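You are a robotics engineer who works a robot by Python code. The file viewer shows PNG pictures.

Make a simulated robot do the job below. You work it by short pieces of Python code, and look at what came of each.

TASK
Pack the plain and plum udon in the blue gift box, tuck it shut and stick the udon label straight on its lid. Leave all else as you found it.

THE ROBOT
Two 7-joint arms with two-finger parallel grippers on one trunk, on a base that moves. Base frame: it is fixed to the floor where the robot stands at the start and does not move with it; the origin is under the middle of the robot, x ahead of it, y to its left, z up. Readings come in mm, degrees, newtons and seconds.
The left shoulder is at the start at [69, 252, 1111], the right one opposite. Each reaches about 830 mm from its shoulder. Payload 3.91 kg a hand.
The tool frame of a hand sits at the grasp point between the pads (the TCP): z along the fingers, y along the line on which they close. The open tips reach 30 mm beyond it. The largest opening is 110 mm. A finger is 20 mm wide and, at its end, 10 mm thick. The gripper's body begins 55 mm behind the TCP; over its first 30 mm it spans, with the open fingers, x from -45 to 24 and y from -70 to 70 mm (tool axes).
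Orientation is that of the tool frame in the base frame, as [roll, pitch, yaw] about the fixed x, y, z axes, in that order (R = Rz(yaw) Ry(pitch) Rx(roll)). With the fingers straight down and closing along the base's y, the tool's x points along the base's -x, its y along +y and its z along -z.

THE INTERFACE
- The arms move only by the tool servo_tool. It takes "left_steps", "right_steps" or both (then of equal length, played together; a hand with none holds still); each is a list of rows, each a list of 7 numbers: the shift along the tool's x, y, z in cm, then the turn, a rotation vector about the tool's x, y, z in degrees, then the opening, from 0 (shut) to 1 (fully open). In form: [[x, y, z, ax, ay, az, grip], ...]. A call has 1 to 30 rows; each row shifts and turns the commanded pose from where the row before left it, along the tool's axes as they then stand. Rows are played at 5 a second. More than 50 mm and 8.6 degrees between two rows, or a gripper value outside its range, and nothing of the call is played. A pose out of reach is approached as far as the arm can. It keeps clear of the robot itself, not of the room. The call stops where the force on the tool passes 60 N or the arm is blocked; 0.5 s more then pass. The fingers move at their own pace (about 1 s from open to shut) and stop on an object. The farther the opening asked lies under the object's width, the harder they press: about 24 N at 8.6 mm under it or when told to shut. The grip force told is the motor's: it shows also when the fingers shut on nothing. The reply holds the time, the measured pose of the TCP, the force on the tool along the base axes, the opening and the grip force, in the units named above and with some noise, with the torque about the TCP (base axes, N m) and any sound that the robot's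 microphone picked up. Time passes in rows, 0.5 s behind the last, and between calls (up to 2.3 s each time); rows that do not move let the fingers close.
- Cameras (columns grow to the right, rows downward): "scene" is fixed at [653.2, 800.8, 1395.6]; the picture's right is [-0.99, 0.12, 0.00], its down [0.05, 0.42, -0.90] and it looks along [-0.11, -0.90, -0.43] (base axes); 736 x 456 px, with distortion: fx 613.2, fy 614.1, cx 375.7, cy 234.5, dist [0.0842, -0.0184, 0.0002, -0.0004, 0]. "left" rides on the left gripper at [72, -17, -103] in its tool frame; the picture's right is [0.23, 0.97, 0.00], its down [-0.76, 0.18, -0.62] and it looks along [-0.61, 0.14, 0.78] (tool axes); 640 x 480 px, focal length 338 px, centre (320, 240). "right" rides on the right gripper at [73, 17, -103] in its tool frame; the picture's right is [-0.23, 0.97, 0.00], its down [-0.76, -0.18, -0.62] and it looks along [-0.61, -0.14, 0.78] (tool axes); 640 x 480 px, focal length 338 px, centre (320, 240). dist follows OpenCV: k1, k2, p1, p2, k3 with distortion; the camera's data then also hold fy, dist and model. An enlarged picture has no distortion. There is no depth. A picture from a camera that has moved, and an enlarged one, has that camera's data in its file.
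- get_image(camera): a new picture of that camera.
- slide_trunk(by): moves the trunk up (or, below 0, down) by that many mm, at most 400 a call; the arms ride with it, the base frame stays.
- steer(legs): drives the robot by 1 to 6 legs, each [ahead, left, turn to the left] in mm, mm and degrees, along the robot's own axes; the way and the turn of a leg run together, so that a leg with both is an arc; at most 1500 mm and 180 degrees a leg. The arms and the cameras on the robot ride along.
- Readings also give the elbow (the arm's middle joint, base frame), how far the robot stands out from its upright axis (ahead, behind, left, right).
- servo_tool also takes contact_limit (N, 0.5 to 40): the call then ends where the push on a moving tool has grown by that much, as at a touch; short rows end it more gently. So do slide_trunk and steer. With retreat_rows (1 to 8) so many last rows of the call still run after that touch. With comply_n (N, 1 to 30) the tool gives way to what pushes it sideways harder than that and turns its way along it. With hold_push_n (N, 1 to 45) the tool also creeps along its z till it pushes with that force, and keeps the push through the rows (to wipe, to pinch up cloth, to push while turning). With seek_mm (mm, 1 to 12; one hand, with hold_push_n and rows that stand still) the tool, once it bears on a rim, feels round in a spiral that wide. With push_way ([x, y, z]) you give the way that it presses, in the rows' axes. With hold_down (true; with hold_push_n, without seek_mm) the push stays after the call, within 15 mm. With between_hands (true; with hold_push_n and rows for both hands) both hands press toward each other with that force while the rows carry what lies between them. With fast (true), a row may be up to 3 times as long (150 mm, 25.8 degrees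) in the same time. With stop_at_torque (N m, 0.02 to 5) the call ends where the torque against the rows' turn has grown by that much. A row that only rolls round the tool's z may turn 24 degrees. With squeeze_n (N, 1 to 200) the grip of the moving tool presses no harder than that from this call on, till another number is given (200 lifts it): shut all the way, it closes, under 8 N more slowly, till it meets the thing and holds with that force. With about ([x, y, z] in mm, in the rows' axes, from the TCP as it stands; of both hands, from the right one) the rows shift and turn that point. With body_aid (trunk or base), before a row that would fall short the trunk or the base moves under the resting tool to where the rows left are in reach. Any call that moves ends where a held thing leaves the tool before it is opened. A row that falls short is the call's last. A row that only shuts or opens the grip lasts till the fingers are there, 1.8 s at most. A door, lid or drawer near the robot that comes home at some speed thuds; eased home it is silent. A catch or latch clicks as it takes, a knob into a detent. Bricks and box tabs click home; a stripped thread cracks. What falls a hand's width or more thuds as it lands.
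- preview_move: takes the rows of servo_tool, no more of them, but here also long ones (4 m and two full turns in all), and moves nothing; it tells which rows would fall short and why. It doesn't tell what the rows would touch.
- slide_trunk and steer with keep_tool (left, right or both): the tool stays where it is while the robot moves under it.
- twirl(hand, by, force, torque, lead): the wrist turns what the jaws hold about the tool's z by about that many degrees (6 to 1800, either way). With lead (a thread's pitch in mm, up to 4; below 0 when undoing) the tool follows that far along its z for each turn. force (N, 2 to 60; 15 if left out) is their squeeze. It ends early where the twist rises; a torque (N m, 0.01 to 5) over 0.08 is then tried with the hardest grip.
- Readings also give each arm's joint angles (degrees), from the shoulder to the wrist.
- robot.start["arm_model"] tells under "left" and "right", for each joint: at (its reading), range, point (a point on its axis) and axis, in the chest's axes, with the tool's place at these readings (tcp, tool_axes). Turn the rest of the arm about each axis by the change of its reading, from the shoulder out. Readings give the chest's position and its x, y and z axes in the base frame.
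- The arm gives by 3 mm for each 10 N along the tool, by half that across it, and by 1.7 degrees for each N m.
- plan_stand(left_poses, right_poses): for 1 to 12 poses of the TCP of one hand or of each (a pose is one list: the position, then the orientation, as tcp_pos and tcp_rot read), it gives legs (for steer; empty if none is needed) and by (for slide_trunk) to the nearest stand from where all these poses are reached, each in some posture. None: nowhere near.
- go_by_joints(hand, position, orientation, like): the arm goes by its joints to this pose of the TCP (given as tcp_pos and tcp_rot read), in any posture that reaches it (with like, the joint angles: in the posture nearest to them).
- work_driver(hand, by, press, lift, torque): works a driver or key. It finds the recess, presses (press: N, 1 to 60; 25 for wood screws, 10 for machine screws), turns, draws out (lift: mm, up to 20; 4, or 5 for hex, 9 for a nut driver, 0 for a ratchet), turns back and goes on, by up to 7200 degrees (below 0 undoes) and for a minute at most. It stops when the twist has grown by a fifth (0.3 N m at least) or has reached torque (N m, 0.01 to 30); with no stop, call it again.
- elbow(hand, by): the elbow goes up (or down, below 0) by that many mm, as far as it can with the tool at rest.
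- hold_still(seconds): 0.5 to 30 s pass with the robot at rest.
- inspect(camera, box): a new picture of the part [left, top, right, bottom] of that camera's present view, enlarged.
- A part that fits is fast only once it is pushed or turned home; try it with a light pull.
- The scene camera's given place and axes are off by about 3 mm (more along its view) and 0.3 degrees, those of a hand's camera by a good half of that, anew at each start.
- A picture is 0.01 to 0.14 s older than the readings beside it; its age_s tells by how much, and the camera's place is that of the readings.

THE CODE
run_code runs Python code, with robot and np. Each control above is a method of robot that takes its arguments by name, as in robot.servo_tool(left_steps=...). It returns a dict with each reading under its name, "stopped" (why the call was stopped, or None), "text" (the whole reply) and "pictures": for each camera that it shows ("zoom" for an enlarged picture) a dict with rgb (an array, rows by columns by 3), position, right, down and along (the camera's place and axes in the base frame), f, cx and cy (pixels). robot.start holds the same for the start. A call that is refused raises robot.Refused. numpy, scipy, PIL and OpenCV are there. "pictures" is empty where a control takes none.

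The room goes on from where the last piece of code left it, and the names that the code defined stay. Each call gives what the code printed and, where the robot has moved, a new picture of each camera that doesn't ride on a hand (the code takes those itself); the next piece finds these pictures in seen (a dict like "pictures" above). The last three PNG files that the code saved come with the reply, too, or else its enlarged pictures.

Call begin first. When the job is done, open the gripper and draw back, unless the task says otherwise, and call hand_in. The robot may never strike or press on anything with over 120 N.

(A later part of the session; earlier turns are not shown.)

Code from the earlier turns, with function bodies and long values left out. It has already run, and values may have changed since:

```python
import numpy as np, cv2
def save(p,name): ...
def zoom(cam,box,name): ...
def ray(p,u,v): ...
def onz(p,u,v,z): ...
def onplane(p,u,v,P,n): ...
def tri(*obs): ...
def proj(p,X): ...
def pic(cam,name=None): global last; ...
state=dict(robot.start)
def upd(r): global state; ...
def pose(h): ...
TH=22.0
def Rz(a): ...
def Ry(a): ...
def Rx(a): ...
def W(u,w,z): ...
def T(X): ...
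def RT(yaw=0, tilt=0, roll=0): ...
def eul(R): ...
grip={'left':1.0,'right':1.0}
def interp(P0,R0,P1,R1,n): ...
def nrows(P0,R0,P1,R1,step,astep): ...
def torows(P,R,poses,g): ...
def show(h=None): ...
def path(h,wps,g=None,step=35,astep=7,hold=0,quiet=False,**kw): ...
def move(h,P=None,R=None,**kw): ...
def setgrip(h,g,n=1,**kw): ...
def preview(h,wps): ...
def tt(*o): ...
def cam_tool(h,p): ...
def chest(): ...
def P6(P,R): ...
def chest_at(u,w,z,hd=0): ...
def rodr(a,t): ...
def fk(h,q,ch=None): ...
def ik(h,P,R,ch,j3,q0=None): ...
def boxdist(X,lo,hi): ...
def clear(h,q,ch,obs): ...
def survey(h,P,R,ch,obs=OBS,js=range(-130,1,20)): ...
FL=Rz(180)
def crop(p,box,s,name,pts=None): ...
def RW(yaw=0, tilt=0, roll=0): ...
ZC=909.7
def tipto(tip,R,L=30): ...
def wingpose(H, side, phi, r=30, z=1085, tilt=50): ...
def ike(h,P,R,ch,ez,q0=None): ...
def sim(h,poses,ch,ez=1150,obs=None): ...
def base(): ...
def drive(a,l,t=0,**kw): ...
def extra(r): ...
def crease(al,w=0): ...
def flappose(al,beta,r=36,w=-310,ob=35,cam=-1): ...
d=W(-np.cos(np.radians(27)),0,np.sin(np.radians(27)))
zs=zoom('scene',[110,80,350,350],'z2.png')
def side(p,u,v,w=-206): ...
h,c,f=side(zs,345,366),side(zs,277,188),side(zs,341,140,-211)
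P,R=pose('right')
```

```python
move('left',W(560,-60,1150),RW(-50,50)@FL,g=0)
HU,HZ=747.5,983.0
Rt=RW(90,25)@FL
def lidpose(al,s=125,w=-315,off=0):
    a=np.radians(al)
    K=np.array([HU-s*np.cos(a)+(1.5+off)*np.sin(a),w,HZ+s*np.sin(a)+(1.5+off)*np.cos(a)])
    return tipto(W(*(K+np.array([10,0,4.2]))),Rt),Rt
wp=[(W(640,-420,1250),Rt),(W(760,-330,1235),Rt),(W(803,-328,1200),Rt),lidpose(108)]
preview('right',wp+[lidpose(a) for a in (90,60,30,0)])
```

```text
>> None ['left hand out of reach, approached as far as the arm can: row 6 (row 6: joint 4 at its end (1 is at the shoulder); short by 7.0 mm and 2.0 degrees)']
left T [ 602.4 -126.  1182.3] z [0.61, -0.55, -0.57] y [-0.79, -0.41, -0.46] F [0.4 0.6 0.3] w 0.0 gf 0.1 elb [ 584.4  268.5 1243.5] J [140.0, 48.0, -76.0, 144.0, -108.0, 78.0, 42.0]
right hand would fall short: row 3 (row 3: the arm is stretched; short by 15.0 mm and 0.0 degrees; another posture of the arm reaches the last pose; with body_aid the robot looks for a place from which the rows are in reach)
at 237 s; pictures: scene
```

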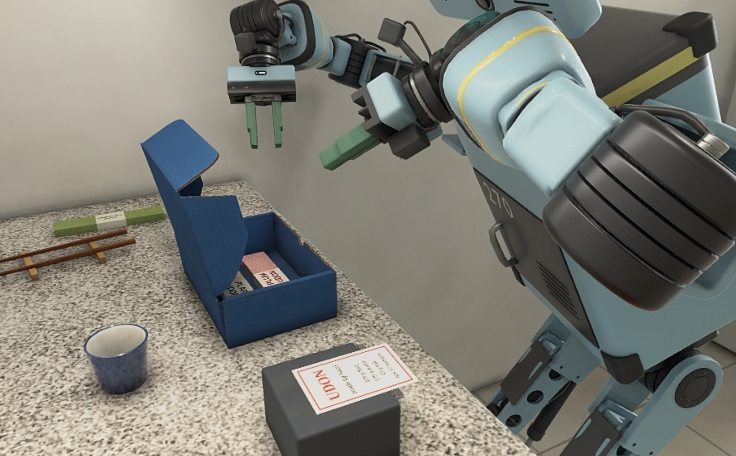

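```python
move('right',W(580,-480,1230),Rt,g=0)
drive(-20,0,14)
move('left',W(540,-60,1130),RW(-45,50)@FL,g=0)
wp=[(W(660,-380,1240),Rt),(W(770,-330,1225),Rt),(W(803,-328,1185),Rt),lidpose(108)]
preview('right',wp+[lidpose(a) for a in (90,60,30,0)])
```

```text
right T [ 580.7 -478.8 1231.3] z [0.0, 0.42, -0.91] y [1.0, -0.0, 0.0] F [-0.3  0.   0.2] w 0.0 gf 18.7 elb [ 358.7 -672.7 1223.2] J [134.0, 49.0, -68.0, 90.0, -55.0, 109.0, -46.0]
base T [ 172.9 -128.3] hd 0.1 trunk [-405.0, 110.0] out [533.0, 289.0, 549.0, 563.0] rightmost w -691 chest [ 219.3 -128.7 1150.6]
left T [ 571.2  -26.7 1182.2] z [0.72, -0.39, -0.57] y [-0.67, -0.58, -0.45] F [ 0.4  0.  -0.1] w 0.0 gf 0.1 elb [ 459.   351.9 1248.4] J [140.0, 48.0, -76.0, 144.0, -108.0, 78.0, 41.0]
right T [ 633.3 -375.4 1231.4] z [-0.1, 0.41, -0.91] y [0.97, 0.24, -0.0] F [ 1.5  0.  -0.1] w 0.0 gf 19.0 elb [ 463.6 -612.6 1222.4] J [134.0, 49.0, -68.0, 90.0, -55.0, 109.0, -46.0]
  >> None ['left hand out of reach, approached as far as the arm can: row 2 (row 2: joint 4 at its end (1 is at the shoulder); short by 19.0 mm and 7.0 degrees)']
left T [ 564.5  -35.1 1169.8] z [0.68, -0.42, -0.6] y [-0.69, -0.63, -0.35] F [-0.   0.8 -0.5] w 0.0 gf 0.1 elb [ 464.6  348.3 1239.8] J [137.0, 47.0, -75.0, 144.0, -107.0, 76.0, 47.0]
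every row is in reach
at 241 s; pictures: scene
```

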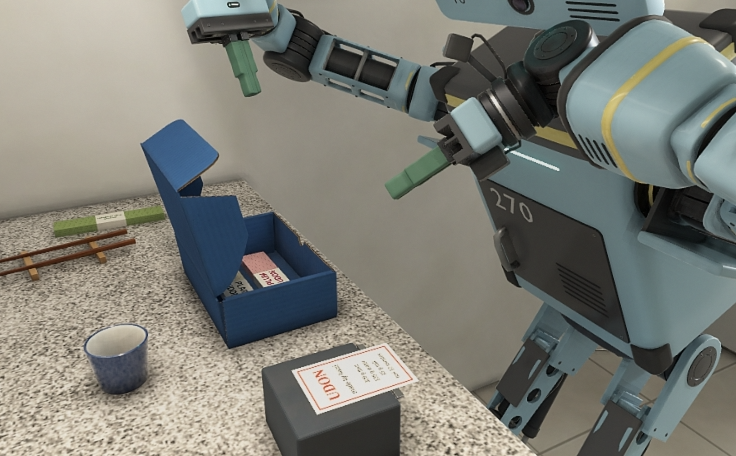

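```python
move('left',W(555,-130,1110),RW(-55,55)@FL,g=0)
path('right',wp,step=25)
r=path('right',[lidpose(a) for a in range(104,59,-3)],hold=2)
L20=pic('left','left.png')
R37=pic('right','right.png')
zs=zoom('scene',[140,110,380,360],'z2.png')
```

```text
left T [ 554.3 -127.5 1112. ] z [0.47, -0.67, -0.58] y [-0.82, -0.57, 0.01] F [-0.5 -0.4 -0.6] w 0.0 gf 0.0 elb [ 518.1  300.9 1179.4] J [124.0, 37.0, -77.0, 141.0, -118.0, 63.0, 59.0]
right T [ 796.8 -330.1 1130.3] z [-0.0, 0.42, -0.91] y [1.0, 0.0, -0.0] F [-0.8 -0.7 -1.4] w 0.0 gf 18.8 elb [ 534.9 -525.  1195.4] J [125.0, 31.0, -75.0, 60.0, -72.0, 98.0, -55.0]
right T [ 701.1 -327.1 1128.2] z [0.01, 0.42, -0.91] y [1.0, -0.0, 0.01] F [0.4 0.2 2.7] w 0.0 gf 18.6 elb [ 488.3 -595.8 1184.4] J [123.0, 45.0, -73.0, 92.0, -68.0, 93.0, -38.0]
at 249 s; pictures: scene, left.png, right.png, z2.png
```

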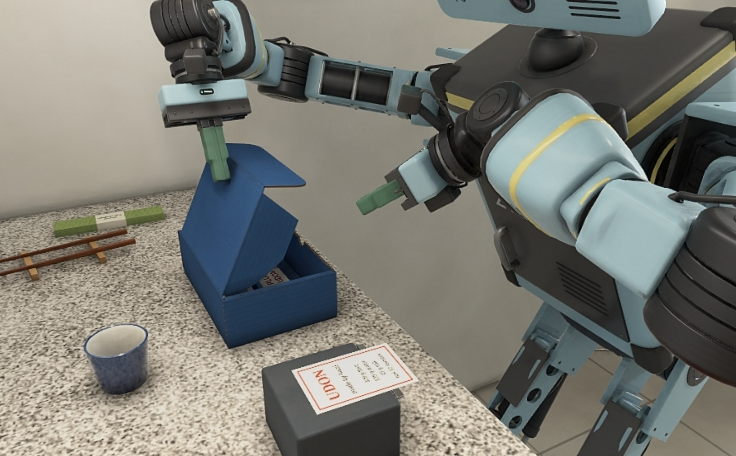

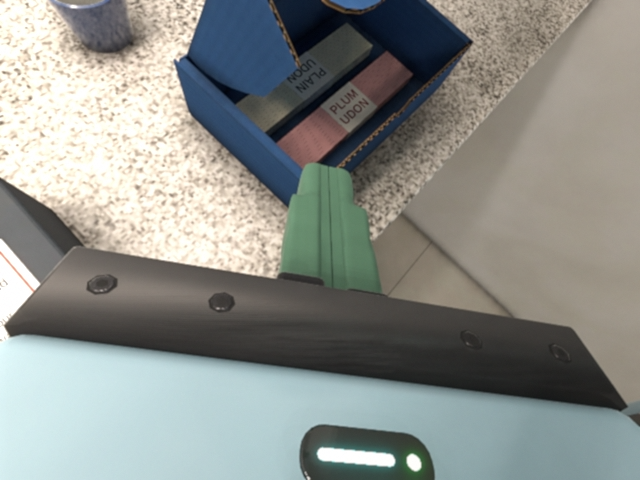

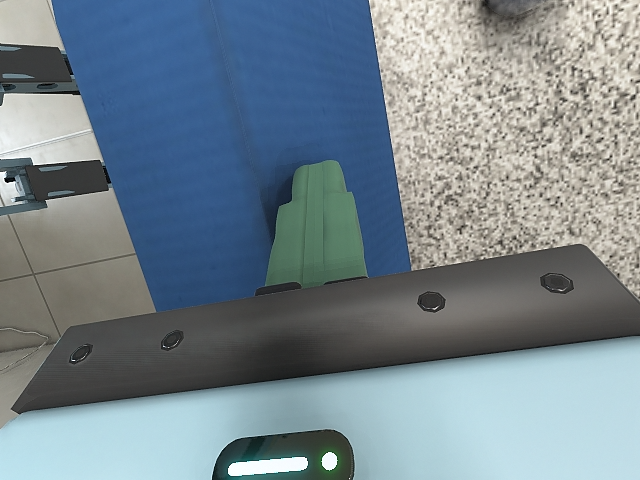

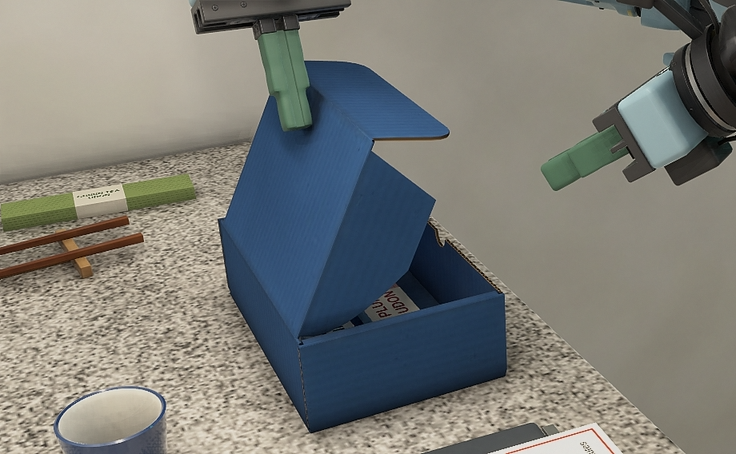

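```python
def angs(zs,h,c,f):
    h,c,f=side(zs,*h),side(zs,*c),side(zs,*f,-211)
    al=np.degrees(np.arctan2(c[1]-h[1],h[0]-c[0]));be=np.degrees(np.arctan2(f[1]-c[1],c[0]-f[0]))
    print(h,c,f,'alpha %.1f beta %.1f fold %.1f'%(al,be,al-be))
angs(zs,(299,335),(372,139),(438,139))
r=path('right',[lidpose(a) for a in range(60,37,-2)],hold=2,contact_limit=5)
L21=pic('left','left.png')
zs=zoom('scene',[160,150,370,360],'z2.png')
```

```text
[741.1 982.2] [ 674.9 1120.1] [ 624.2 1109.1] alpha 64.3 beta -12.3 fold 76.6
right T [ 660.2 -325.6 1094.2] z [-0.0, 0.42, -0.91] y [1.0, -0.0, -0.0] F [1.6 0.7 2.3] w 0.0 gf 18.8 elb [ 465.7 -622.8 1162.4] J [119.0, 52.0, -72.0, 104.0, -69.0, 88.0, -34.0]
at 252 s; pictures: scene, left.png, z2.png
```

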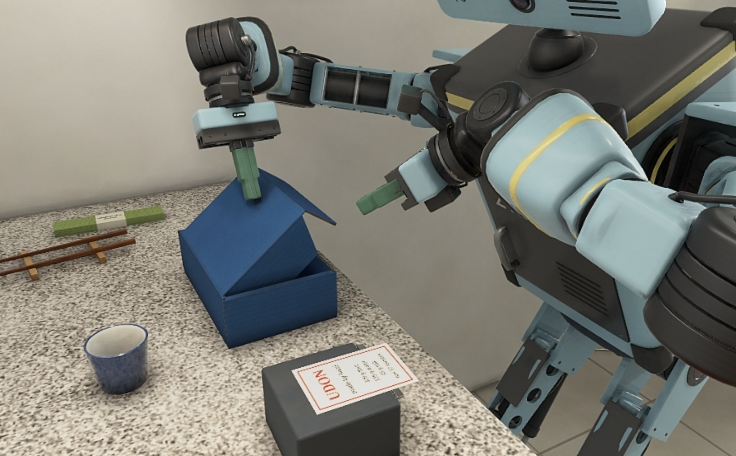

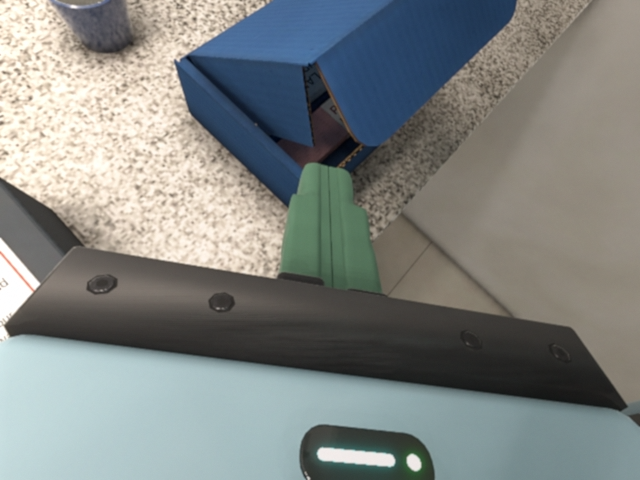

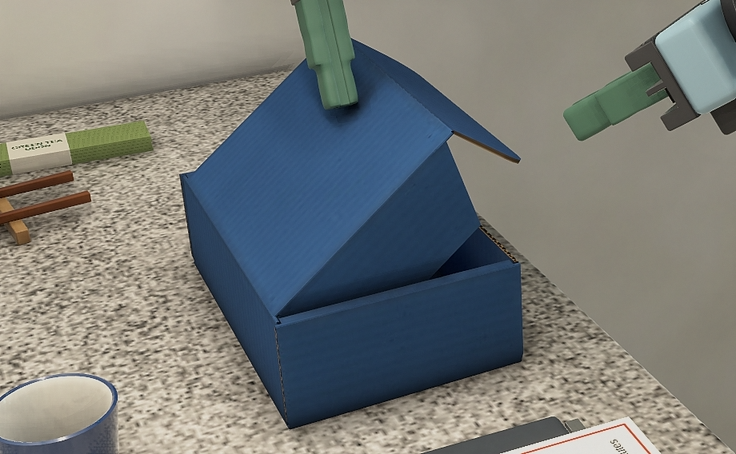

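```python
angs(zs,(276,316),(452,131),(508,158))
r=path('right',[lidpose(a) for a in (36,34,32,30,28,27)],hold=2,contact_limit=5)
L22=pic('left','left.png')
zs=zoom('scene',[160,150,370,360],'z2.png')
zl=zoom('left',[240,0,560,240],'z1.png')
```

```text
[741.2 979.6] [ 620.9 1076.2] [ 581.5 1047.5] alpha 38.7 beta -36.1 fold 74.9
right T [ 646.6 -327.6 1071.4] z [-0.01, 0.42, -0.91] y [1.0, 0.01, -0.0] F [1.3 0.8 1.9] w 0.0 gf 18.9 elb [ 455.4 -634.3 1157.8] J [120.0, 54.0, -76.0, 108.0, -68.0, 85.0, -34.0]
at 254 s; pictures: scene, left.png, z2.png, z1.png
```

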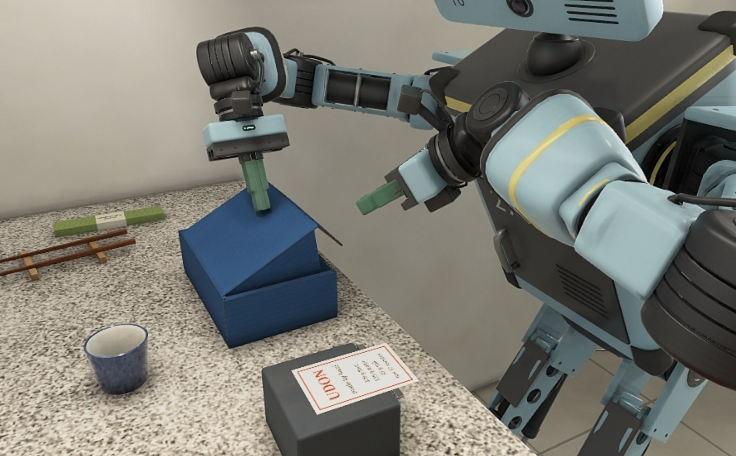

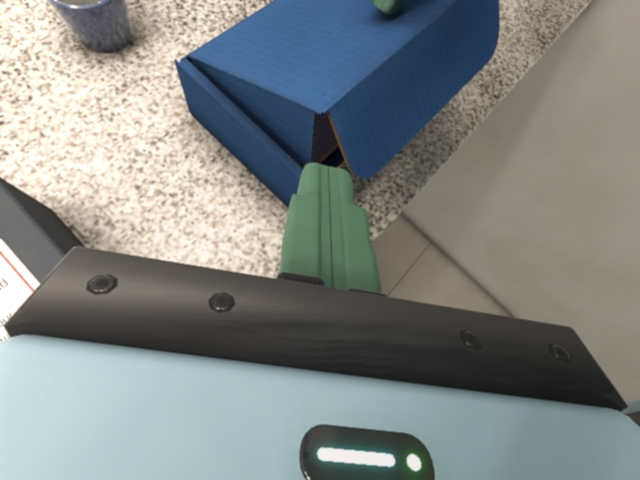

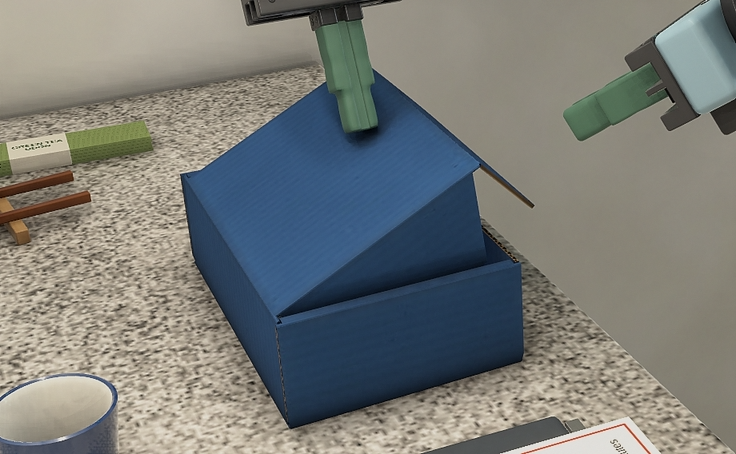

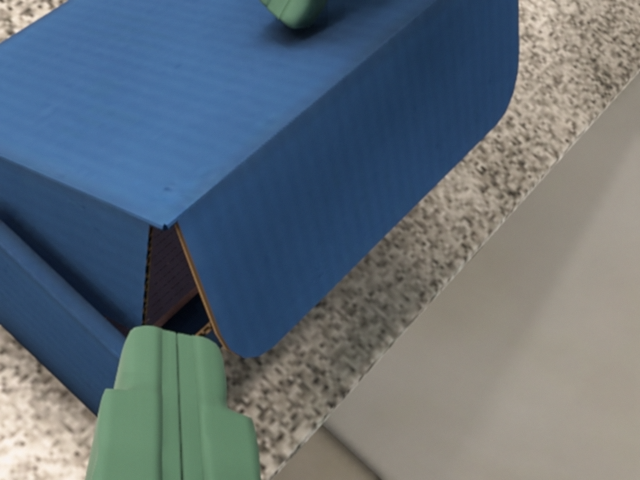

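```python
angs(zs,(276,316),(480,165),(526,201))
print('crease',tt((zl,165,226),(zs,480,165)),'back-left',tt((L22,176,61),(zs,275,321)),'flap corner',tt((zl,222,346),(zs,526,201)))
print('front-left top',T(onz(zs,520,263,984)),T(onz(zs,523,361,ZC)),T(onz(zs,289,428,ZC)))
Rf=RW(-40,60)@FL
print(np.round(Rz(TH).T@Rf,2))
path('left',[(tipto(W(520,-260,1030),Rf),Rf)],step=25)
L23=pic('left','left.png')
```

```text
[741.2 979.6] [ 603.3 1049.4] [ 569.7 1014.1] alpha 26.8 beta -46.4 fold 73.2
crease (array([ 606.4, -203.8, 1052.7]), array([2.6, 2.6])) back-left (array([ 745.5, -193.2,  984.5]), array([0.5, 0.5])) flap corner (array([ 572.3, -208.8, 1016.5]), array([1.6, 1.6]))
front-left top [ 586.6 -187.   984. ] [ 586.7 -186.9  909.7] [ 745.5 -189.2  909.7]
[[ 0.4 -0.6  0.7]
 [-0.3 -0.8 -0.6]
 [ 0.9  0.  -0.5]]
  >> None ["left hand out of reach, approached as far as the arm can: row 5 (row 5: the arm would meet the robot's body; short by 3.0 mm and 0.0 degrees)"]
left T [ 511.1 -224.8 1055. ] z [0.63, -0.58, -0.52] y [-0.68, -0.74, -0.0] F [ 0.1 -0.5 -0.5] w 0.0 gf 0.1 elb [ 570.1  137.7 1152.4] J [118.0, 7.0, -89.0, 138.0, -147.0, 89.0, 89.0]
at 255 s; pictures: scene, left.png
```

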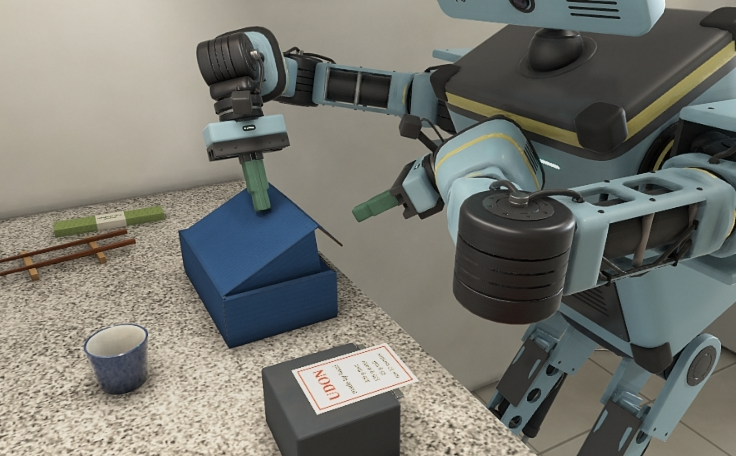

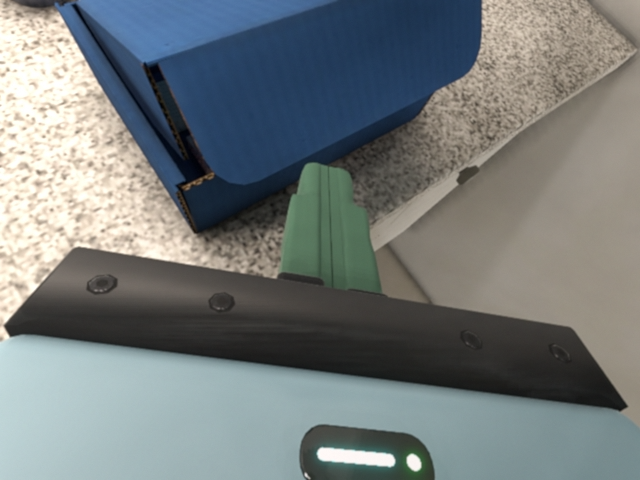

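```python
print('front-left top',tt((L23,178,186),(zs,520,263)),'crease',tt((L23,144,64),(zs,480,165),(zl,165,226)))
move('right',*lidpose(28.5),step=2)
Rf=RW(-45,55)@FL;Rft=Rz(TH).T@Rf
Cc=np.array([609.8,-305,1055.0])
def pushpose(be,C=None,r=52):
    C=Cc if C is None else C
    b=np.radians(be);d=np.array([-np.cos(b),0,np.sin(b)]);n=np.array([np.sin(b),0,np.cos(b)])
    h=10*abs(Rft[:,0]@n)+10*abs(Rft[:,1]@n)+0.5
    return tipto(W(*(C+d*r+n*h)),Rf),Rf
preview('left',[pushpose(b) for b in(-30,-50,-70,-82)])
move('left',*pushpose(-32),step=15)
r=path('left',[pushpose(b) for b in range(-36,-69,-4)],hold=2,contact_limit=7);show('right')
L24=pic('left','left.png')
zs=zoom('scene',[160,150,370,360],'z2.png')
```

```text
front-left top (array([ 587.6, -193.6,  983.4]), array([4.2, 4.2])) crease (array([ 606.8, -203.9, 1053.5]), array([1.6, 3.4, 1.8]))
right T [ 647.4 -326.7 1076.3] z [-0.0, 0.42, -0.91] y [1.0, 0.0, -0.0] F [ 1.  -1.4  1.2] w 0.0 gf 18.9 elb [ 457.3 -632.5 1162.8] J [119.0, 54.0, -76.0, 108.0, -69.0, 85.0, -34.0]
every row is in reach
left T [ 543.1 -288.7 1052.4] z [0.58, -0.58, -0.57] y [-0.71, -0.71, 0.0] F [ 0.8 -0.7  1.1] w 0.0 gf 0.0 elb [ 571.    97.5 1154.6] J [118.0, 1.0, -88.0, 123.0, -142.0, 80.0, 82.0]
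left T [ 565.6 -284.9 1027.8] z [0.58, -0.58, -0.57] y [-0.71, -0.71, 0.0] F [-2.6  1.5  1.7] w 0.0 gf 0.0 elb [ 571.5  109.2 1138.9] J [115.0, 3.0, -90.0, 121.0, -145.0, 76.0, 80.0]
right T [ 647.2 -326.2 1076.2] z [-0.0, 0.42, -0.91] y [1.0, 0.0, -0.0] F [-1.  -0.3  0. ] w 0.0 gf 18.6 elb [ 458.  -630.6 1158. ] J [119.0, 54.0, -76.0, 108.0, -68.0, 85.0, -34.0]
at 260 s; pictures: scene, left.png, z2.png
```

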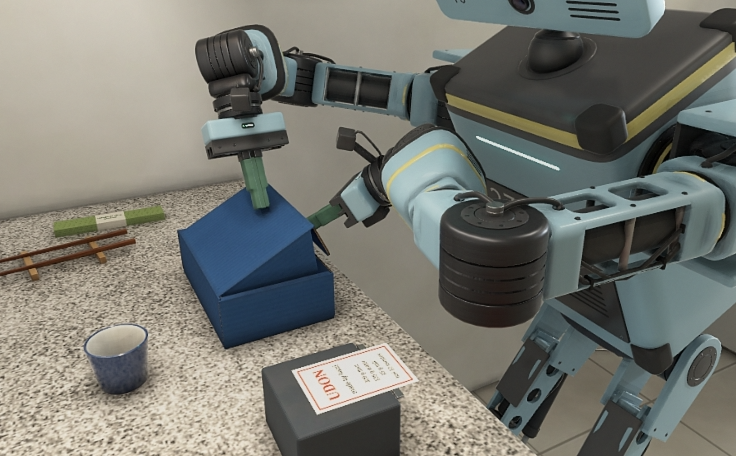

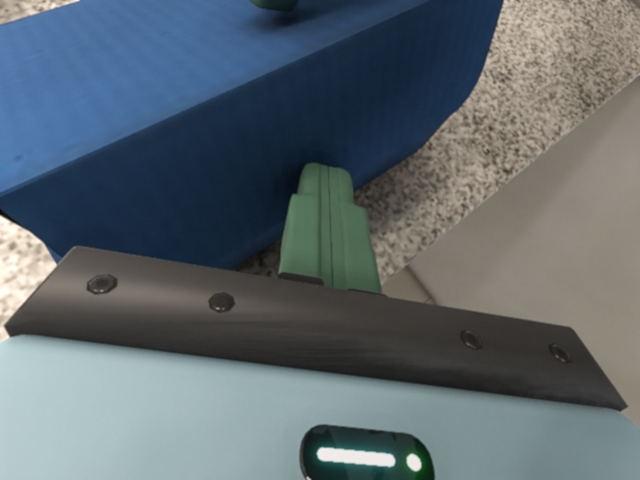

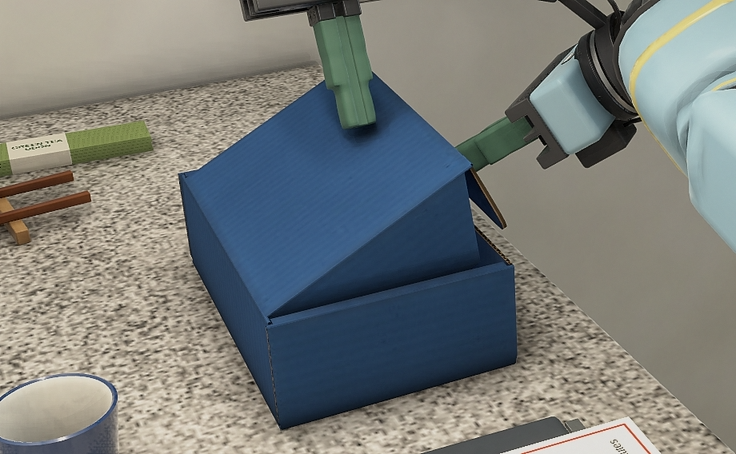

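```python
angs(zs,(268,316),(471,166),(503,224))
print('corners',T(onz(zs,517,362,ZC)),T(onz(zs,281,428,ZC)),T(onz(zs,191,256,ZC)),T(onz(zs,178,173,984)))
def twoin(roll,side=18,rear_u=755,front_z=1035,w=-305):
    y=np.array([np.cos(np.radians(roll)),0,-np.sin(np.radians(roll))]);z0=np.array([-np.sin(np.radians(roll)),0,-np.cos(np.radians(roll))])
    z=z0*np.cos(np.radians(side))+np.array([0,1,0])*np.sin(np.radians(side));x=np.cross(y,z)
    # lowest inner tip corners
    rear=30*z+55*y-10*x;front=30*z-55*y-10*x
    P=np.array([rear_u-rear[0],w-rear[1],front_z-front[2]])
    return W(*P),Rz(TH)@np.stack([x,y,z],1),P+rear,P+front
P2,R2_,a,b=twoin(33);print(T(P2),a,b,np.round(Rz(TH).T@R2_,2))
P,R=pose('right')
preview('right',[(P+W(0,0,30),R),(P2+W(10,0,50),R2_),(P2,R2_),(P2-W(0,0,25),R2_)])
move('right',P+W(0,0,25),R,step=6);show('left')
zs=zoom('scene',[160,150,370,360],'z2.png')
```

```text
[746. 981.] [ 609.4 1050.1] [ 586.7 1001.5] alpha 26.8 beta -65.0 fold 91.8
corners [ 590.7 -187.8  909.7] [ 749.8 -191.6  909.7] [ 744.5 -443.7  909.7] [ 746.4 -434.4  984. ]
[ 726.1 -304.8 1031.6] [ 755.  -305.   975.1] [ 662.7 -305.  1035. ] [[ 0.2  0.8 -0.5]
 [ 0.9  0.   0.3]
 [ 0.3 -0.5 -0.8]]
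every row is in reach
right T [ 649.  -326.1 1100.5] z [-0.0, 0.43, -0.9] y [1.0, 0.0, 0.0] F [ 0.4 -0.5  0.2] w 0.0 gf 18.5 elb [ 457.7 -626.1 1174.7] J [122.0, 53.0, -74.0, 106.0, -67.0, 88.0, -33.0]
left T [ 565.3 -285.  1028. ] z [0.58, -0.58, -0.57] y [-0.71, -0.71, 0.0] F [-1.   1.4  1.1] w 0.0 gf 0.0 elb [ 571.5  109.2 1138.9] J [115.0, 3.0, -90.0, 121.0, -145.0, 76.0, 80.0]
at 261 s; pictures: scene, z2.png
```

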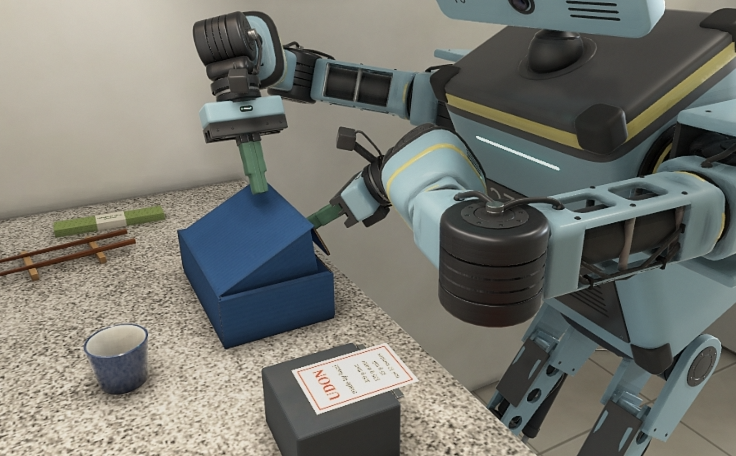

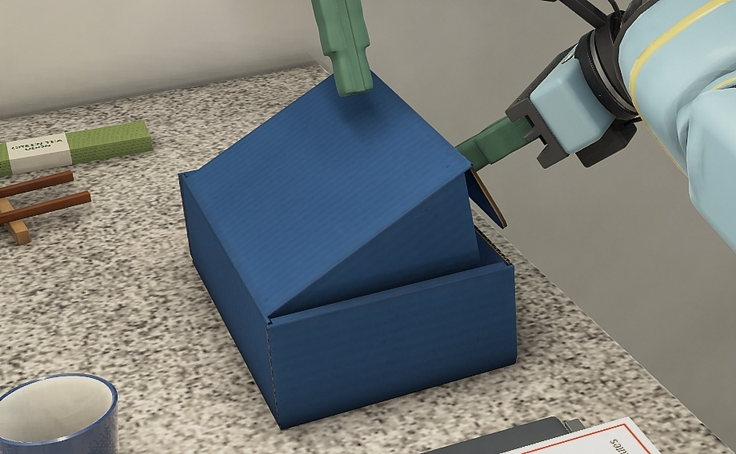

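```python
P2,R2_,a,b=twoin(32,rear_u=753.5,front_z=1029.5);print(T(P2),a,b)
path('right',[(P2+W(12,0,70),R2_)],g=1,step=15,astep=5)
path('right',[(P2+W(8,0,20),R2_),(P2+W(4,0,3),R2_),(P2,R2_)],step=5,contact_limit=3,hold=1)
R38=pic('right','right.png')
zs=zoom('scene',[160,150,370,360],'z2.png')
```

```text
[ 723.6 -304.8 1027.2] [ 753.5 -305.   971.2] [ 660.2 -305.  1029.5]
right T [ 733.9 -305.2 1096.7] z [-0.5, 0.31, -0.81] y [0.85, -0.0, -0.53] F [-0.4 -0.2  0. ] w 109.9 gf 0.0 elb [ 551.6 -487.2 1194.2] J [125.0, 23.0, -87.0, 52.0, -53.0, 115.0, -44.0]
right T [ 724.9 -305.4 1027.8] z [-0.5, 0.3, -0.81] y [0.85, -0.0, -0.53] F [ 0.9 -0.6  1.5] w 109.7 gf 0.1 elb [ 546.8 -500.4 1171.3] J [121.0, 27.0, -93.0, 59.0, -52.0, 106.0, -47.0]
at 266 s; pictures: scene, right.png, z2.png
```

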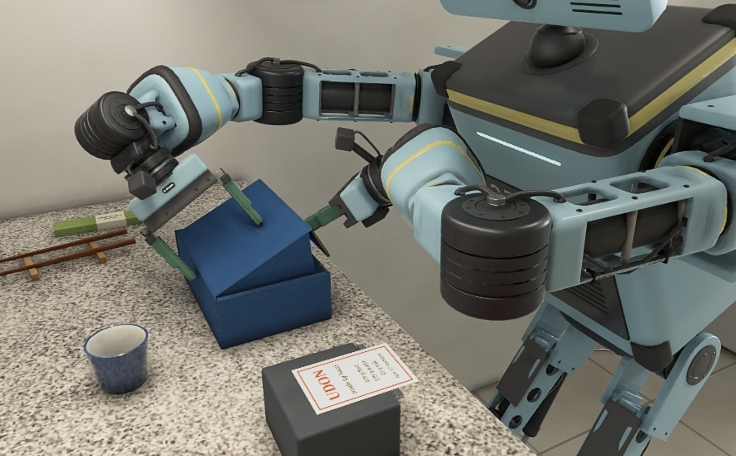

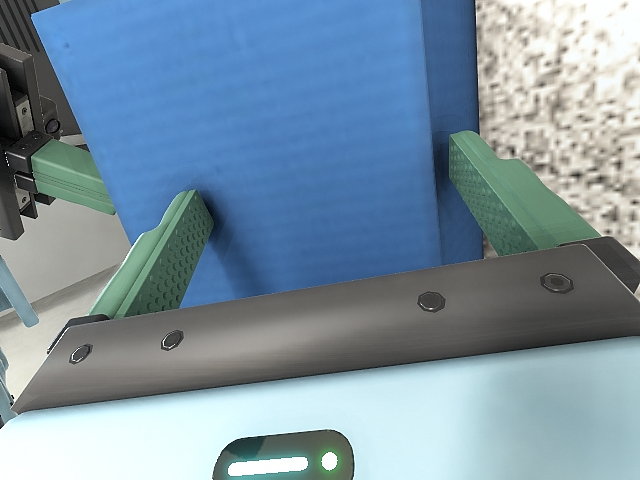

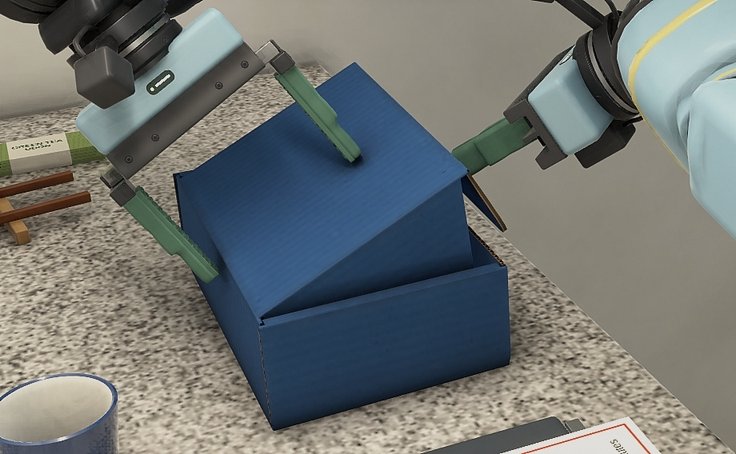

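```python
angs(zs,(259,318),(466,173),(502,229))
print('corners',T(onz(zs,510,364,ZC)),T(onz(zs,272,430,ZC)),T(onz(zs,174,174,984)),'front top',T(onz(zs,507,266,984)))
print('hinge',[T(onz(R38,u,v,984)) for u,v in[(421,0),(441,262)]],'back bottom',[T(onz(R38,u,v,ZC)) for u,v in[(475,0),(482,255)]],'crease',[T(onz(R38,u,v,1049)) for u,v in[(31,14),(130,243)]])
show()
L25=pic('left','left.png')
```

```text
[751.4 981.2] [ 613. 1046.] [587.6 998. ] alpha 25.1 beta -62.1 fold 87.2
corners [ 595.8 -187.8  909.7] [ 755.3 -192.3  909.7] [ 749.4 -434.   984. ] front top [ 595.6 -187.4  984. ]
hinge [array([ 756.2, -240. ,  984. ]), array([ 753.4, -342.3,  984. ])] back bottom [array([ 757.1, -233.5,  909.7]), array([ 753.2, -374.6,  909.7])] crease [array([ 610.3, -201.5, 1049. ]), array([ 606.6, -310.9, 1049. ])]
left T [ 566.1 -285.  1027.4] z [0.58, -0.58, -0.58] y [-0.71, -0.71, 0.0] F [-1.3  0.7  0.7] w 0.0 gf 0.0 elb [ 569.1  114.3 1142.6] J [115.0, 3.0, -92.0, 120.0, -145.0, 75.0, 80.0]
right T [ 724.9 -305.4 1027.8] z [-0.5, 0.3, -0.81] y [0.85, -0.0, -0.53] F [ 0.9 -0.6  1.5] w 109.7 gf 0.1 elb [ 546.8 -500.4 1171.3] J [121.0, 27.0, -93.0, 59.0, -52.0, 106.0, -47.0]
at 266 s; pictures: left.png
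```

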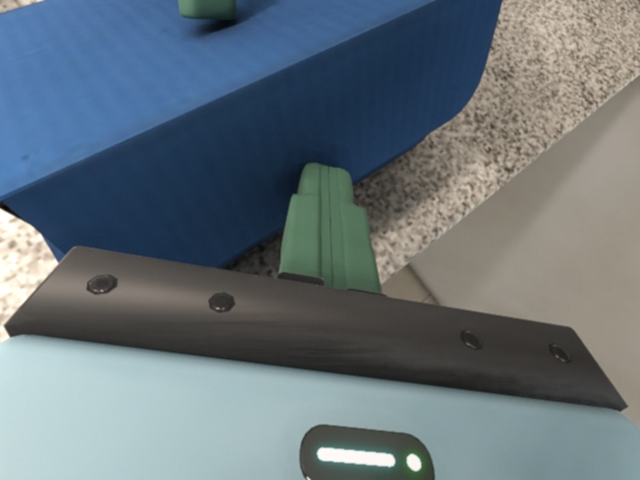

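```python
P2,R2_,a,b=twoin(34,rear_u=754.5,front_z=1033.5);print(T(P2),a,b)
move('right',P2,R2_,step=2,astep=1)
Cc=np.array([614.6,-305,1055.0])
r=path('left',[pushpose(-63),pushpose(-66),pushpose(-69),pushpose(-72)],hold=2,contact_limit=8);show('right')
zs=zoom('scene',[230,200,370,330],'z2.png')
L26=pic('left','left.png')
```

```text
[ 726.6 -304.8 1029. ] [ 754.5 -305.   972. ] [ 663.3 -305.  1033.5]
right T [ 725.2 -305.6 1028.4] z [-0.53, 0.31, -0.79] y [0.83, 0.0, -0.56] F [ 2.5 -0.7  0.5] w 110.0 gf 0.0 elb [ 548. -496. 1174.] J [120.0, 25.0, -93.0, 56.0, -52.0, 108.0, -48.0]
left T [ 573.1 -287.9 1026.2] z [0.58, -0.58, -0.58] y [-0.71, -0.71, -0.01] F [-3.4  1.7  1.2] w 0.0 gf 0.1 elb [ 569.1  110.4 1142.1] J [115.0, 3.0, -92.0, 119.0, -145.0, 74.0, 79.0]
right T [ 725.7 -304.7 1028.5] z [-0.53, 0.31, -0.79] y [0.83, 0.0, -0.56] F [1.3 0.1 0.4] w 110.0 gf 0.1 elb [ 548. -496. 1174.] J [120.0, 25.0, -93.0, 56.0, -52.0, 108.0, -47.0]
at 269 s; pictures: scene, z2.png, left.png
```

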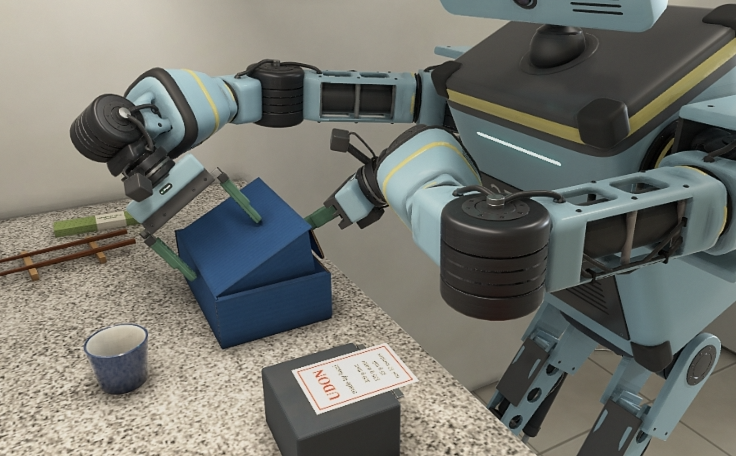

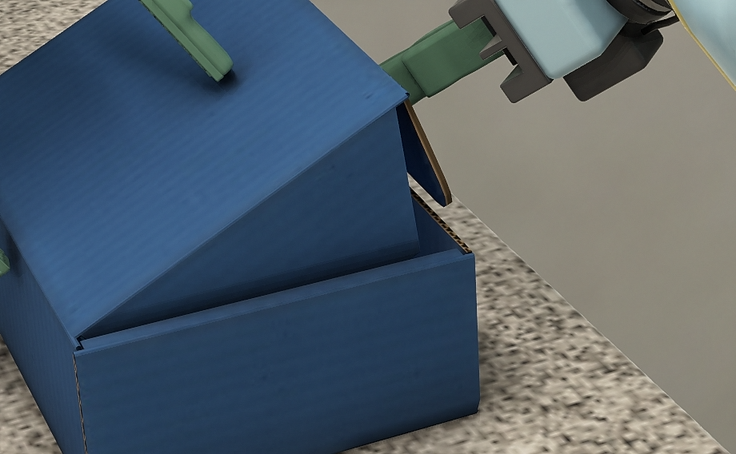

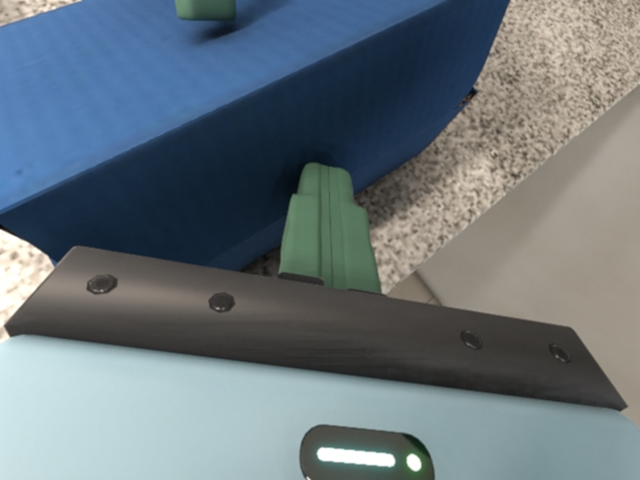

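```python
angs(zs,(77,337),(408,97),(443,197))
print('front top',T(onz(zs,473,253,984)),side(zs,473,253,-188),'flap tip',side(zs,446,205,-226))
Cc=np.array([615.5,-305,1058.0])
r=path('left',[pushpose(-74),pushpose(-76),pushpose(-78),pushpose(-80),pushpose(-82)],hold=2,contact_limit=6);show('right')
zs=zoom('scene',[230,200,370,330],'z2.png')
L27=pic('left','left.png')
```

```text
[749.6 981.4] [ 612.1 1049.1] [597.  999.5] alpha 26.2 beta -73.0 fold 99.3
front top [ 594.8 -188.7  984. ] [595.1 984.4] flap tip [589.3 987.1]
left T [ 578.8 -287.8 1023.8] z [0.58, -0.58, -0.57] y [-0.71, -0.7, 0.01] F [-2.9 -0.7  1.2] w 0.0 gf 0.0 elb [ 570.3  115.9 1137.2] J [114.0, 4.0, -92.0, 118.0, -145.0, 72.0, 78.0]
right T [ 725.6 -304.8 1028.5] z [-0.53, 0.31, -0.79] y [0.83, 0.0, -0.56] F [ 1.8  0.5 -0.9] w 110.0 gf 0.0 elb [ 548. -496. 1174.] J [120.0, 25.0, -93.0, 56.0, -52.0, 108.0, -47.0]
at 270 s; pictures: scene, z2.png, left.png
```

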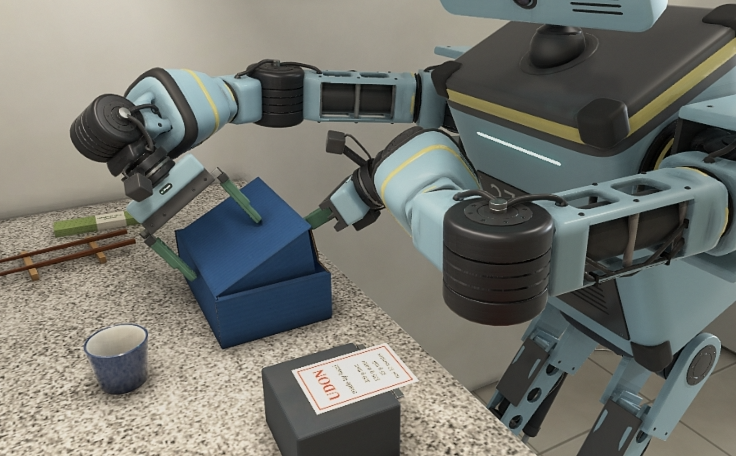

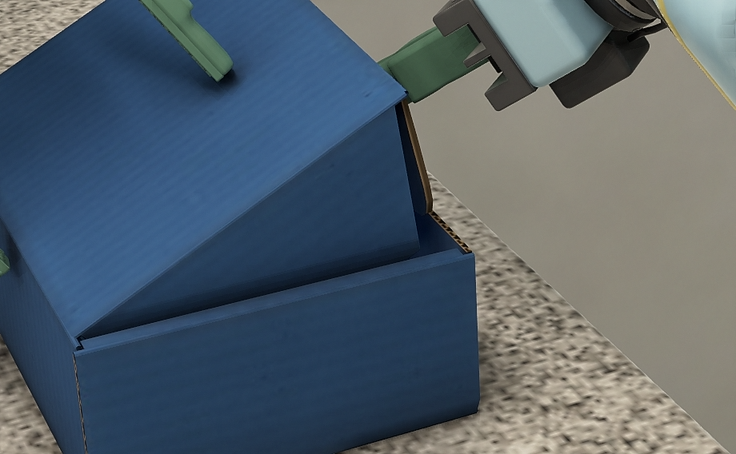

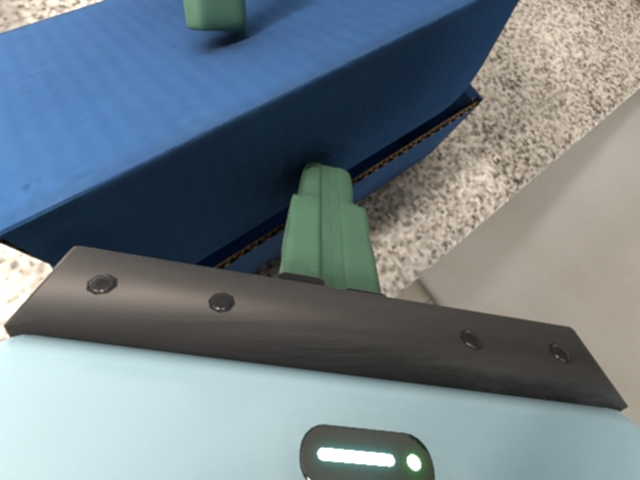

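```python
def both(lw,rw,n,**kw):
    PL,RL=pose('left');PR,RR=pose('right')
    a=torows(PL,RL,interp(PL,RL,lw[0],lw[1],n),grip['left']);b=torows(PR,RR,interp(PR,RR,rw[0],rw[1],n),grip['right'])
    r=upd(robot.servo_tool(left_steps=a,right_steps=b,**kw));extra(r);show();return r
PL,RL=pose('left')
P2,R2_,a,b=twoin(30,rear_u=754.5,front_z=1023.0);print(T(P2),a,b)
both((PL+W(-1,0,-6),RL),(P2,R2_),8,contact_limit=10)
zs=zoom('scene',[230,200,370,330],'z2.png')
L28=pic('left','left.png')
```

```text
[ 722.7 -304.8 1022.9] [ 754.5 -305.   968. ] [ 659.2 -305.  1023. ]
left T [ 579.2 -287.3 1016.1] z [0.58, -0.58, -0.57] y [-0.71, -0.71, 0.01] F [-2.6  0.5 -2.7] w 0.0 gf 0.1 elb [ 568.2  114.3 1134.1] J [114.0, 3.0, -92.0, 118.0, -146.0, 72.0, 79.0]
right T [ 723.9 -304.1 1025.4] z [-0.49, 0.31, -0.82] y [0.86, 0.01, -0.51] F [ 3.4 -1.2  6. ] w 110.0 gf 0.0 elb [ 543.9 -509.8 1170.9] J [120.0, 28.0, -93.0, 61.0, -53.0, 105.0, -47.0]
at 272 s; pictures: scene, z2.png, left.png
```

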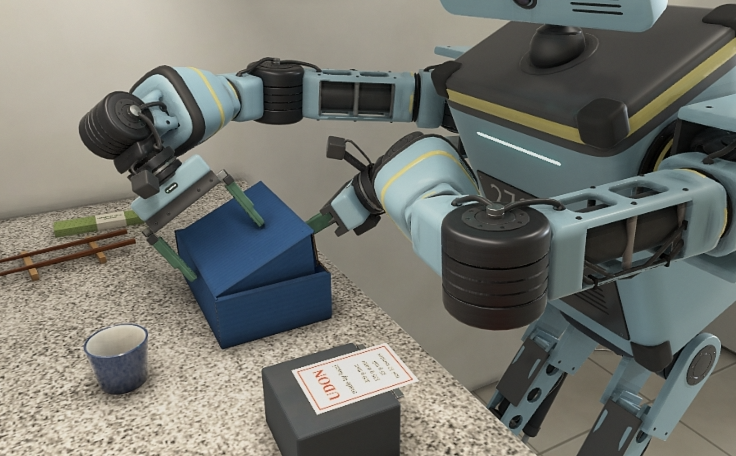

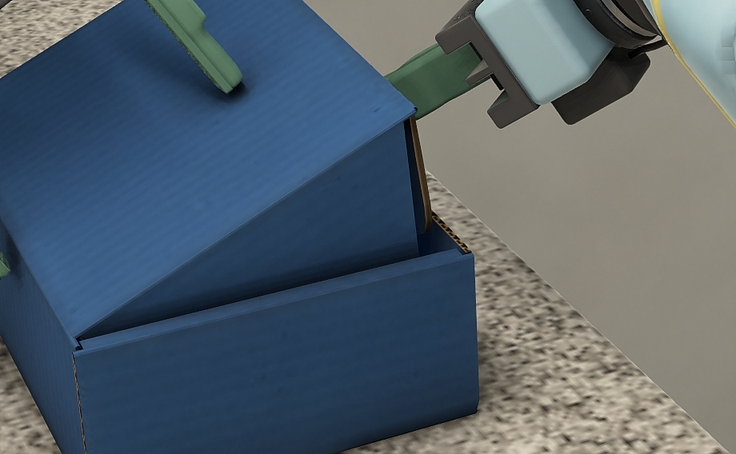

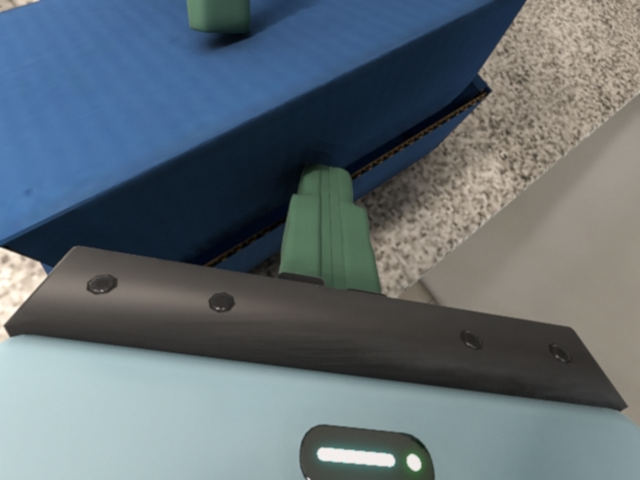

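```python
PL,RL=pose('left')
P2,R2_,a,b=twoin(29,rear_u=756,front_z=1019.5)
both((PL+W(-14,0,0),RL),(P2,R2_),7,contact_limit=10)
zs=zoom('scene',[230,200,370,330],'z1.png')
move('left',PL+W(-40,40,35),RL,step=15)
P2,R2_,a,b=twoin(22,rear_u=759,front_z=1000);print(T(P2),a,b)
move('right',P2,R2_,step=2,astep=1,contact_limit=10,hold=1)
zs=zoom('scene',[160,190,370,360],'z2.png')
L29=pic('left','left.png')
```

```text
left T [ 566.9 -287.9 1018.9] z [0.58, -0.58, -0.57] y [-0.7, -0.71, 0.0] F [-1.1  0.5  0.3] w 0.0 gf 0.0 elb [ 567.5  107.9 1132.7] J [113.0, 3.0, -92.0, 120.0, -147.0, 75.0, 80.0]
right T [ 720.4 -304.  1019.8] z [-0.46, 0.31, -0.84] y [0.88, -0.01, -0.48] F [ 0.6 -0.8  2.5] w 110.0 gf 0.1 elb [ 539.1 -516.1 1168.3] J [120.0, 29.0, -93.0, 64.0, -54.0, 102.0, -46.0]
left T [ 537.7 -247.1 1047.2] z [0.58, -0.58, -0.57] y [-0.7, -0.71, 0.0] F [0.1 0.1 0.5] w 0.0 gf 0.0 elb [ 567.3  137.2 1154.8] J [116.0, 7.0, -89.0, 130.0, -143.0, 80.0, 83.0]
[ 719.9 -304.8 1008.7] [ 759.  -305.   958.8] [ 657. -305. 1000.]
right T [ 722.3 -306.1 1008.3] z [-0.36, 0.31, -0.88] y [0.93, -0.01, -0.38] F [-2.2  0.4  1.7] w 110.0 gf 0.0 elb [ 532.7 -532.2 1168.1] J [120.0, 33.0, -93.0, 71.0, -58.0, 96.0, -46.0]
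at 277 s; pictures: scene, z1.png, z2.png, left.png
```

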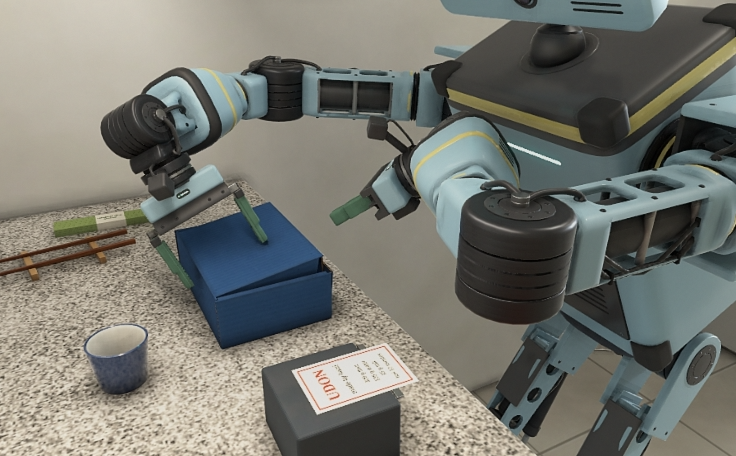

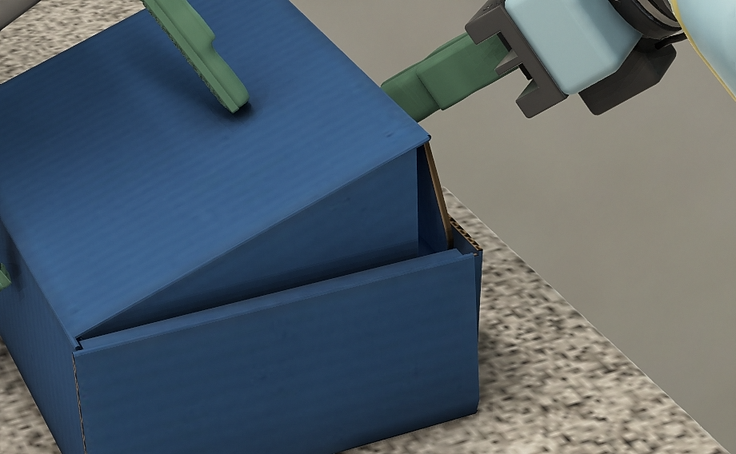

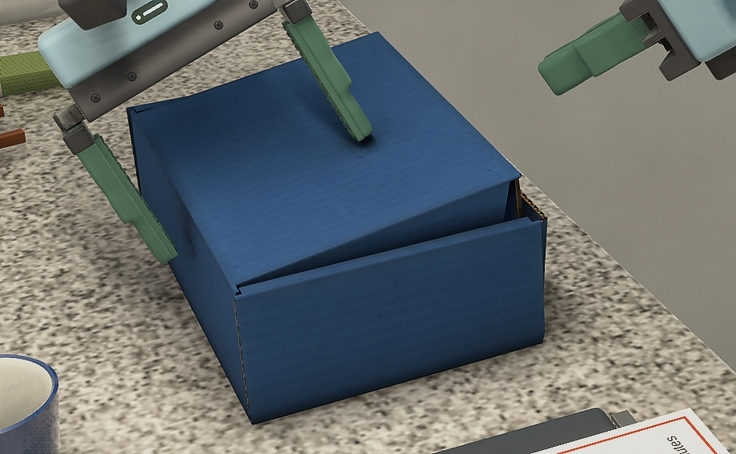

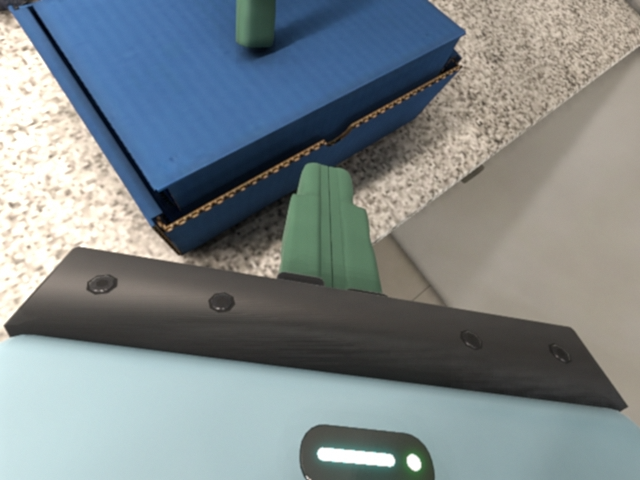

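```python
P2,R2_,a,b=twoin(22,rear_u=758,front_z=981);print(T(P2),a,b)
r=move('right',P2,R2_,step=1.5,astep=1,contact_limit=8,hold=2)
print(r['text'][-400:])
P,R=pose('right');print('front corner',T(P+R@np.array([-10,-55,30])))
zs=zoom('scene',[160,190,370,360],'z2.png')
L30=pic('left','left.png')
```

```text
[ 718.9 -304.8  989.7] [ 758.  -305.   939.8] [ 656. -305.  981.]
right T [ 719.3 -302.2  991.2] z [-0.36, 0.3, -0.88] y [0.93, 0.0, -0.38] F [1.  0.9 5.5] w 110.0 gf 0.0 elb [ 531.7 -537.  1159.7] J [118.0, 33.0, -93.0, 72.0, -60.0, 94.0, -46.0]
 -59.6, 94.4, -46.2]
right_elbow: [694.1, -298.7, 1159.7]
right joints allow a turn about the tool's z of: [240.0, -130.0]
trunk travel left (down, up): [-410.0, 104.0]
robot x, y, heading: [208.3, -54.2, 22.2]
stands out: [675.0, 287.0, 333.0, 475.0]
chest position: [249.1, -37.1, 1156.2]
chest axes: [[0.8351, 0.3386, -0.4336], [-0.3758, 0.9267, -0.0001], [0.4017, 0.1631, 0.9011]]
stops so far: 1
front corner [ 656.4 -302.8  982.8]
at 281 s; pictures: scene, z2.png, left.png
```

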